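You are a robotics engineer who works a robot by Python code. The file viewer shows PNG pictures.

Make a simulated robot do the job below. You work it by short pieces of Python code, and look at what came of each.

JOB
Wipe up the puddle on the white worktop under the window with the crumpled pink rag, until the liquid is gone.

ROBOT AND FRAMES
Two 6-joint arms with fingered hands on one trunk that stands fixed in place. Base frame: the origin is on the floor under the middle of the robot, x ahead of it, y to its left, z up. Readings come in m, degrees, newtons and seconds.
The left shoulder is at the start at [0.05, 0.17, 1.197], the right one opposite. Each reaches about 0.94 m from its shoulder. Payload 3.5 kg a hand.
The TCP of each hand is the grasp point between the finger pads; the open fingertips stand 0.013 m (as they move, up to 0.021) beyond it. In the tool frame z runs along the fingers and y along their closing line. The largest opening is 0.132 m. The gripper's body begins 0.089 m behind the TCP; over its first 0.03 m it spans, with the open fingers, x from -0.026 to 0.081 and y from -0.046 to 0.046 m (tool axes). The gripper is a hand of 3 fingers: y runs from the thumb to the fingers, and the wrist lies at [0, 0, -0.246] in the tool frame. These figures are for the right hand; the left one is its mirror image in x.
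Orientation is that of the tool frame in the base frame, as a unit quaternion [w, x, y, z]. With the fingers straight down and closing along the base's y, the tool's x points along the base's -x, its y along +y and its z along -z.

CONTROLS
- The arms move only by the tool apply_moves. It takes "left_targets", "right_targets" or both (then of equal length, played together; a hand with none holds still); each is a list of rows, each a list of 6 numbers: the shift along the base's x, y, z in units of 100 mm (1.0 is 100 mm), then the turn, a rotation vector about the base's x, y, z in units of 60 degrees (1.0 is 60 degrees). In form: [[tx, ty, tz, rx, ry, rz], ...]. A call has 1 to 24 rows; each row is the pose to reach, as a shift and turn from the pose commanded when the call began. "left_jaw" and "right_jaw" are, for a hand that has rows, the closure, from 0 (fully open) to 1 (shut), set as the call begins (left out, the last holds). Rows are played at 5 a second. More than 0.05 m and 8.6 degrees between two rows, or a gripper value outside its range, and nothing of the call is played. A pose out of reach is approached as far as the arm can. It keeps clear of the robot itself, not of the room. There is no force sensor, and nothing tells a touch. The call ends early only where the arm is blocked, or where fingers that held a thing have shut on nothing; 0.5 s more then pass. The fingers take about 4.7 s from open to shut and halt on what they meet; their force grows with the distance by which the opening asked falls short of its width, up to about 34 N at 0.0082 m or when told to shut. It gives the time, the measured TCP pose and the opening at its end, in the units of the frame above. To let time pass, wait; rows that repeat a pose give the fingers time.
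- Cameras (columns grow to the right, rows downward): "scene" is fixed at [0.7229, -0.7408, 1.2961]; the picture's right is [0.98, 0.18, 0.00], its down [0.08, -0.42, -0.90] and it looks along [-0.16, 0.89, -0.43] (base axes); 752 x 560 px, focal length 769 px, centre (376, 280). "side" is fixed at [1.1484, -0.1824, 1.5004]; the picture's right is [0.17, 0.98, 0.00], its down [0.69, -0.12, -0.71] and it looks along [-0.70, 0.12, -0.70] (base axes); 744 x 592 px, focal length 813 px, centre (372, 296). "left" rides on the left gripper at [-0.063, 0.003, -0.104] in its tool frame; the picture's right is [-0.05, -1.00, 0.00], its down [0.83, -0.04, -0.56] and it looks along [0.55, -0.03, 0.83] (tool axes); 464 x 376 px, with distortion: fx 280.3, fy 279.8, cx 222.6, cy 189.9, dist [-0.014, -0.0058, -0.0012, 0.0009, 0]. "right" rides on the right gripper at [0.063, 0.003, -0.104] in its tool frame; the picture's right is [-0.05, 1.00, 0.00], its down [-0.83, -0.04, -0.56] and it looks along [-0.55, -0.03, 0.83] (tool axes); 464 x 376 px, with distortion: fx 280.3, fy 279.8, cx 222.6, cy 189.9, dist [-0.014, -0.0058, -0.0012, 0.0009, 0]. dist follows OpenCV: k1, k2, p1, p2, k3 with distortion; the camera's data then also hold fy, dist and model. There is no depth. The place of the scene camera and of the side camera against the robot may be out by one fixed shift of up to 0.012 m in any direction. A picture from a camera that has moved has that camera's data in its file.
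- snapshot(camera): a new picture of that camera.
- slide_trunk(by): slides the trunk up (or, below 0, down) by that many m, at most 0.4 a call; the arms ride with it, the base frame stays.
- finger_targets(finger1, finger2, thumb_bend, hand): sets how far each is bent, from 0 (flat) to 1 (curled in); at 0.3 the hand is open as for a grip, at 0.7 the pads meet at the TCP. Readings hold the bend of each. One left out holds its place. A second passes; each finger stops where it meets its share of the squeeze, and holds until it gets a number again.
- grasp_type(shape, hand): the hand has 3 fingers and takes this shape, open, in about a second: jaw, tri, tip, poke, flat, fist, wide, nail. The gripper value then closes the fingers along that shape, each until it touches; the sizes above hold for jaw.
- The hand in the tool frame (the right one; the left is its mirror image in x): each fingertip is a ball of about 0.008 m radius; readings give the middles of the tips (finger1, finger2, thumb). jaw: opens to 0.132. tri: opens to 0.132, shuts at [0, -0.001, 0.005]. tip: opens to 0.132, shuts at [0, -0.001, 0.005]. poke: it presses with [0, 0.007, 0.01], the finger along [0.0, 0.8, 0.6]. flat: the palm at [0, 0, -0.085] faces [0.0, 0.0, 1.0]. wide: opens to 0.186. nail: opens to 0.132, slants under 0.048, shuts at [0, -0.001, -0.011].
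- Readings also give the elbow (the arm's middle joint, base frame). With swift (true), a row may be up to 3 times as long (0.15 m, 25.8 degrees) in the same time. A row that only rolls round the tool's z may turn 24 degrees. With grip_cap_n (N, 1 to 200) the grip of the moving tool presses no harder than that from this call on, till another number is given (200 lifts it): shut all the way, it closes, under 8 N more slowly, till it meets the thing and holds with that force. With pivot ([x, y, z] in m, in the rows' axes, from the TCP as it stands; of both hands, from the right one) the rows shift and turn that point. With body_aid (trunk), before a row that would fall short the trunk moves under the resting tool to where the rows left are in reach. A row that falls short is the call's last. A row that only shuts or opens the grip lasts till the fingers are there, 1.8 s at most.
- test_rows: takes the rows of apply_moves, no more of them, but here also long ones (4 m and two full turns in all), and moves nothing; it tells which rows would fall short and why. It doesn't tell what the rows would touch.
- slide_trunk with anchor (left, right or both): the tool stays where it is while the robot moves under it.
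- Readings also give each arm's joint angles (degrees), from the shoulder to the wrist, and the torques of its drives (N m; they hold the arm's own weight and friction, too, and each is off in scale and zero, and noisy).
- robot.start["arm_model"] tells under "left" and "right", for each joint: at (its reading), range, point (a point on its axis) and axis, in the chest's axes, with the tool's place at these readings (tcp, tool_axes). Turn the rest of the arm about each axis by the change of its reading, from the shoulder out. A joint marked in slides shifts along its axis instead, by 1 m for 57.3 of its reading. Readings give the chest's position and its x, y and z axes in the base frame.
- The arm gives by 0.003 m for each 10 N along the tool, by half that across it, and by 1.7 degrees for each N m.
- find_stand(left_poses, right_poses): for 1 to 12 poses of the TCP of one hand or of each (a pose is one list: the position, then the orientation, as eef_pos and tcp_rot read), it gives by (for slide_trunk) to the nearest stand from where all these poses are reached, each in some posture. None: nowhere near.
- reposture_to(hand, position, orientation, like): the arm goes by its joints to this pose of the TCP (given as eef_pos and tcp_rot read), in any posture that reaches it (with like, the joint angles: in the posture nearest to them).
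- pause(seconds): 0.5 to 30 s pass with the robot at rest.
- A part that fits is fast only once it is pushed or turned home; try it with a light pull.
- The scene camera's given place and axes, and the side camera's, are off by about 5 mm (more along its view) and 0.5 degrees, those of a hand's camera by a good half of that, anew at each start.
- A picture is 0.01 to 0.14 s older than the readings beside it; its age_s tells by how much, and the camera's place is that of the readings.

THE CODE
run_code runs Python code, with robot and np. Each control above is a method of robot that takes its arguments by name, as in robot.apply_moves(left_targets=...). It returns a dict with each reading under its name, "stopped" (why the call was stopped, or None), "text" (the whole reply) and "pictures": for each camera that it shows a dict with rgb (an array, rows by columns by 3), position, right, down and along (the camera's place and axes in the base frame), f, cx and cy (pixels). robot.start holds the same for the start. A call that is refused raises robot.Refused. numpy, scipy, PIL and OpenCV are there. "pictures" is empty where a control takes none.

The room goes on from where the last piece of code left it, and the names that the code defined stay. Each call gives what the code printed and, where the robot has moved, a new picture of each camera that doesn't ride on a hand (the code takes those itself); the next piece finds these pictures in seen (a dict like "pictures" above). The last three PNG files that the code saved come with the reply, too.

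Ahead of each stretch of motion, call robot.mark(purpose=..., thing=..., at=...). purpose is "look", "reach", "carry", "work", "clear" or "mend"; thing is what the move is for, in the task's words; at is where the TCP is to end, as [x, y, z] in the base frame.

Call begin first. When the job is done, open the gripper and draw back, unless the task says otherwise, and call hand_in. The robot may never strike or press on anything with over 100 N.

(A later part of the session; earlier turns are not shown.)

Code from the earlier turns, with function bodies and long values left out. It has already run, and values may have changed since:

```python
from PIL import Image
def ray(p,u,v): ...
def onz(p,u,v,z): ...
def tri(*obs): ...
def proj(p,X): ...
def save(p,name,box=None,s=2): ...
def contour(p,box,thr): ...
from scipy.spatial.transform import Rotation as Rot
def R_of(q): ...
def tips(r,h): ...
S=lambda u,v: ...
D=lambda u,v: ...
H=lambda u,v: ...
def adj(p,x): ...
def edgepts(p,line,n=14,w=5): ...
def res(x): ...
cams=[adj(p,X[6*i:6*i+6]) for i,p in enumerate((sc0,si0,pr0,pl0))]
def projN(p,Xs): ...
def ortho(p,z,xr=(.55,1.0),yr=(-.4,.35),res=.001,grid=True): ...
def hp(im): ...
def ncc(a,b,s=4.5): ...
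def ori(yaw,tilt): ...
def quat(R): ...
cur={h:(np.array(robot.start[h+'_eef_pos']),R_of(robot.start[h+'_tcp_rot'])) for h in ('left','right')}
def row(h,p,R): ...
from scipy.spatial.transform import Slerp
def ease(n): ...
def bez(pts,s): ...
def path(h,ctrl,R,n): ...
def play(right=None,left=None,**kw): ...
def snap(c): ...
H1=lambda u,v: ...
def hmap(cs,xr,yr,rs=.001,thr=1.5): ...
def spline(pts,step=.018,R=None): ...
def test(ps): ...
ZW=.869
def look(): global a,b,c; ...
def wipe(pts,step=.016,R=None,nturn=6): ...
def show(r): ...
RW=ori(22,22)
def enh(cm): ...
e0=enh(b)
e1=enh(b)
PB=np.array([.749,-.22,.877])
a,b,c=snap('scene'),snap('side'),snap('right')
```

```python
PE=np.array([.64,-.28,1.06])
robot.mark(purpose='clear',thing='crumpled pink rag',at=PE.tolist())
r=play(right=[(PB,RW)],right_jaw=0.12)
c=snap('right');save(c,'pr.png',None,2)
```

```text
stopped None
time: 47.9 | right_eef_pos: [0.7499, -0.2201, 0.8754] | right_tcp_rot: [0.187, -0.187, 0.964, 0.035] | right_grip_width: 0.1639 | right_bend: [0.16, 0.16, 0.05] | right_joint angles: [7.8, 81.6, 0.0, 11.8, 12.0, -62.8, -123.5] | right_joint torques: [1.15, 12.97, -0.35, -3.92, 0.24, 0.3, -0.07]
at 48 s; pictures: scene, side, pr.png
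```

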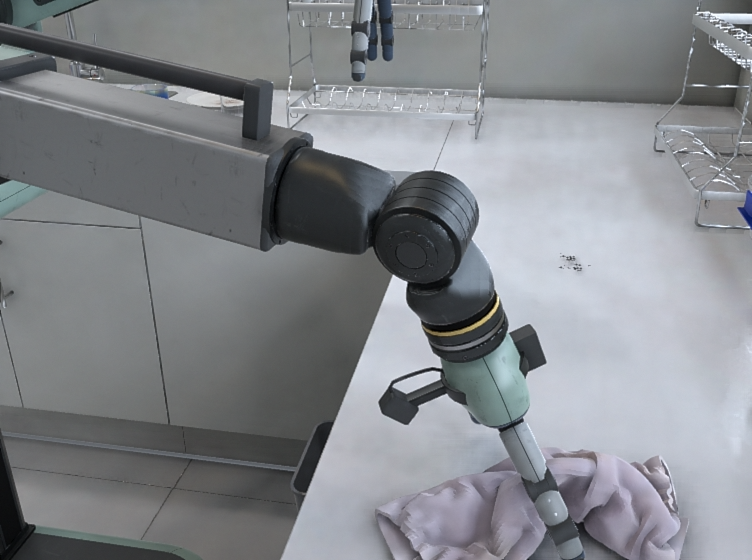

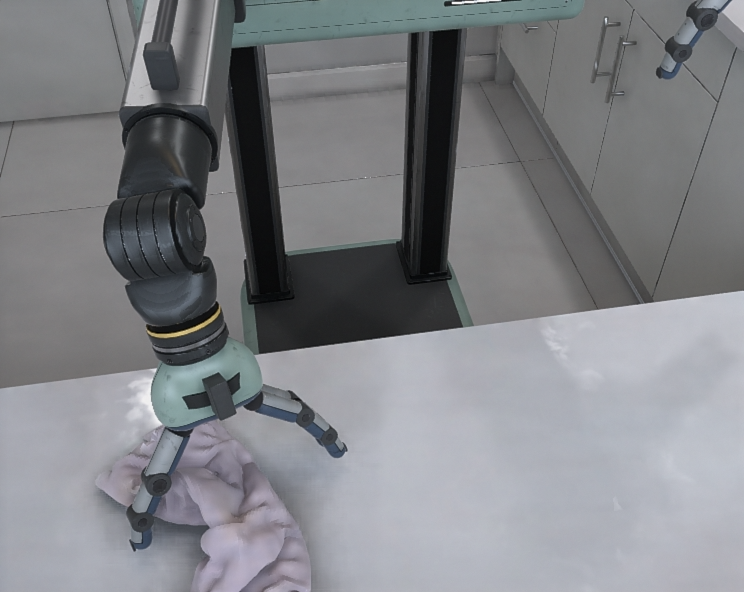

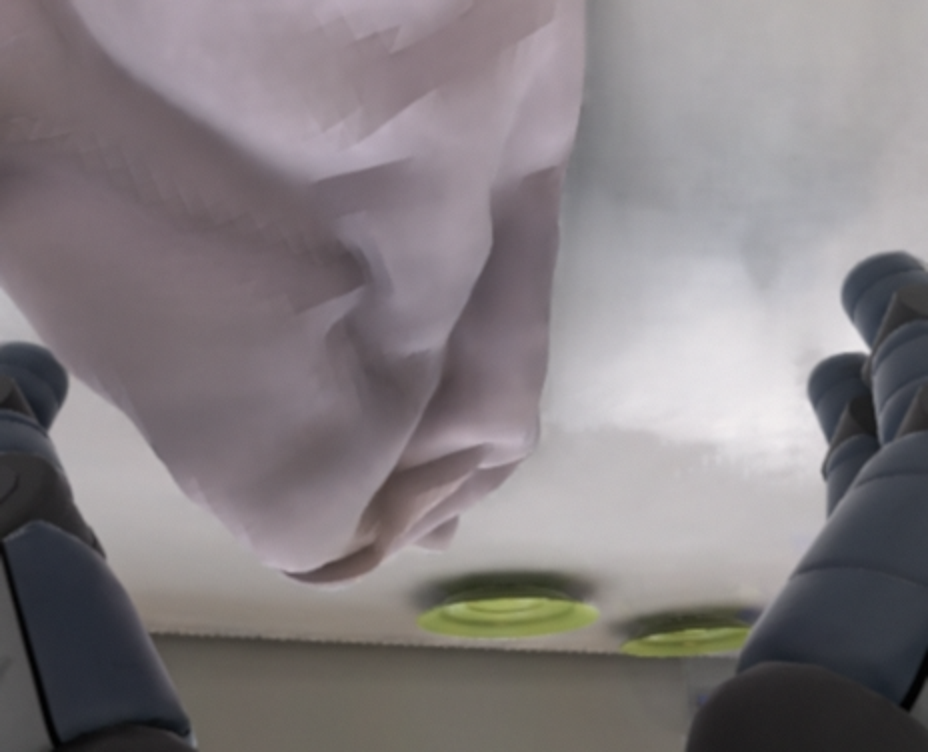

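```python
PE=np.array([.62,-.27,1.06])
robot.mark(purpose='clear',thing='crumpled pink rag',at=PE.tolist())
ps=path('right',[[.749,-.225,1.0],PE],RW,9)
if test(ps):
    r=play(right=ps,right_jaw=0.0)
a,b,c=snap('scene'),snap('side'),snap('right')
Image.fromarray(np.hstack([ortho(cm,.87,(.6,.92),(-.38,-.1),.0006) for cm in (cams[2],c)])).save('o.png')
Image.fromarray(np.hstack([enh(a),enh(b)])).save('e.png')
```

```text
every row is in reach
stopped None
time: 50.3 | right_eef_pos: [0.6212, -0.2681, 1.0589] | right_tcp_rot: [0.187, -0.186, 0.964, 0.035] | right_grip_width: 0.1856 | right_bend: [0.02, 0.02, 0.0] | right_joint angles: [15.3, 100.2, 0.0, 5.3, 13.2, -82.6, -127.0] | right_joint torques: [1.11, 11.1, -0.15, 4.38, 0.2, 0.26, -0.19]
at 50 s; pictures: scene, side, o.png, e.png
```

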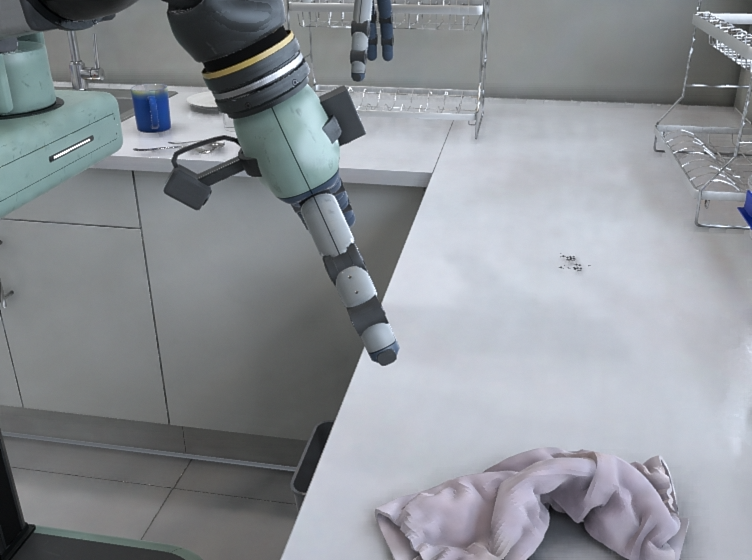

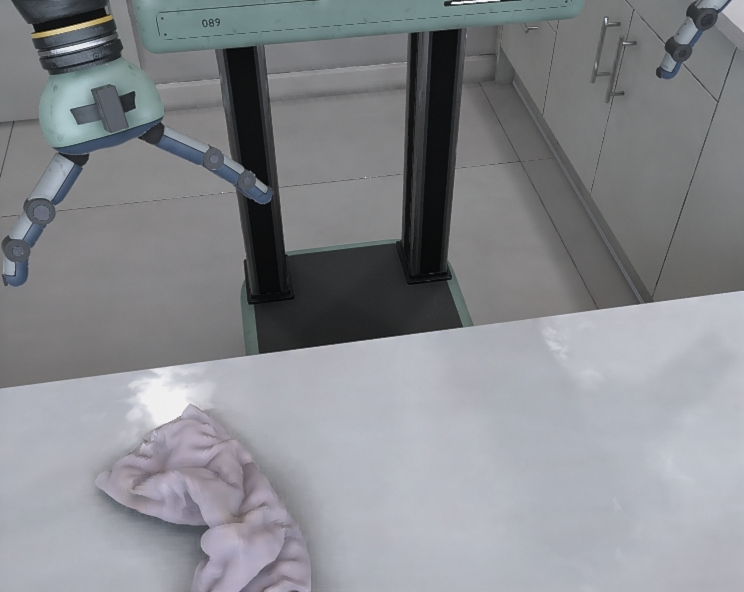

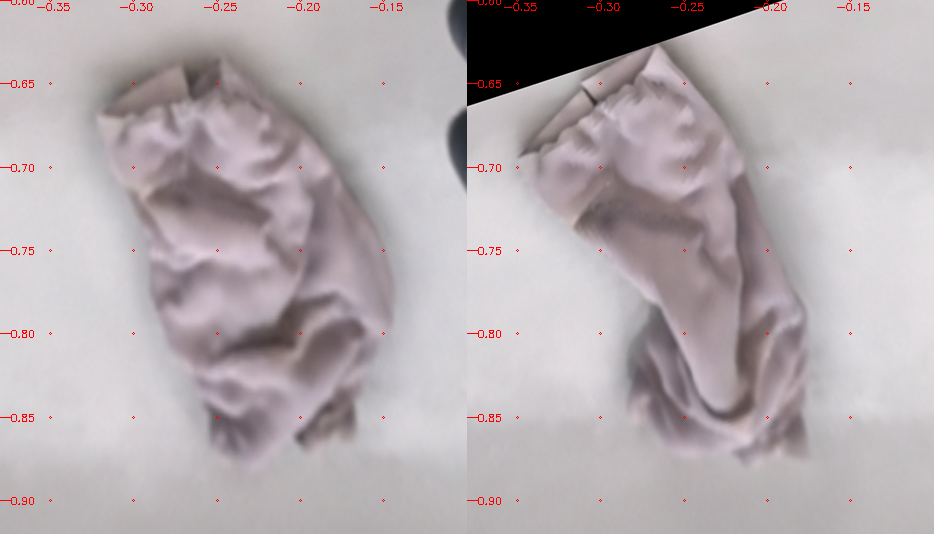

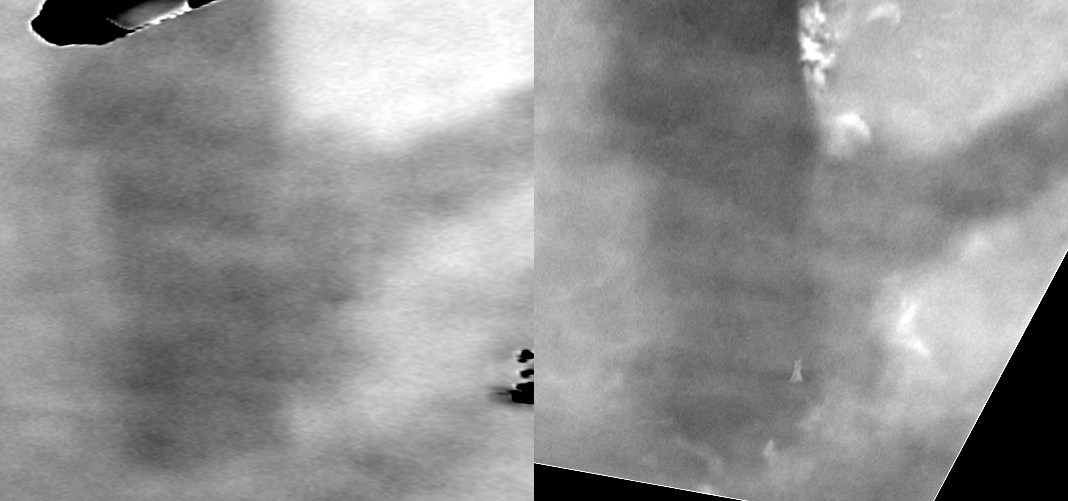

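Request:
hand_in()

```text
Handed in.
```

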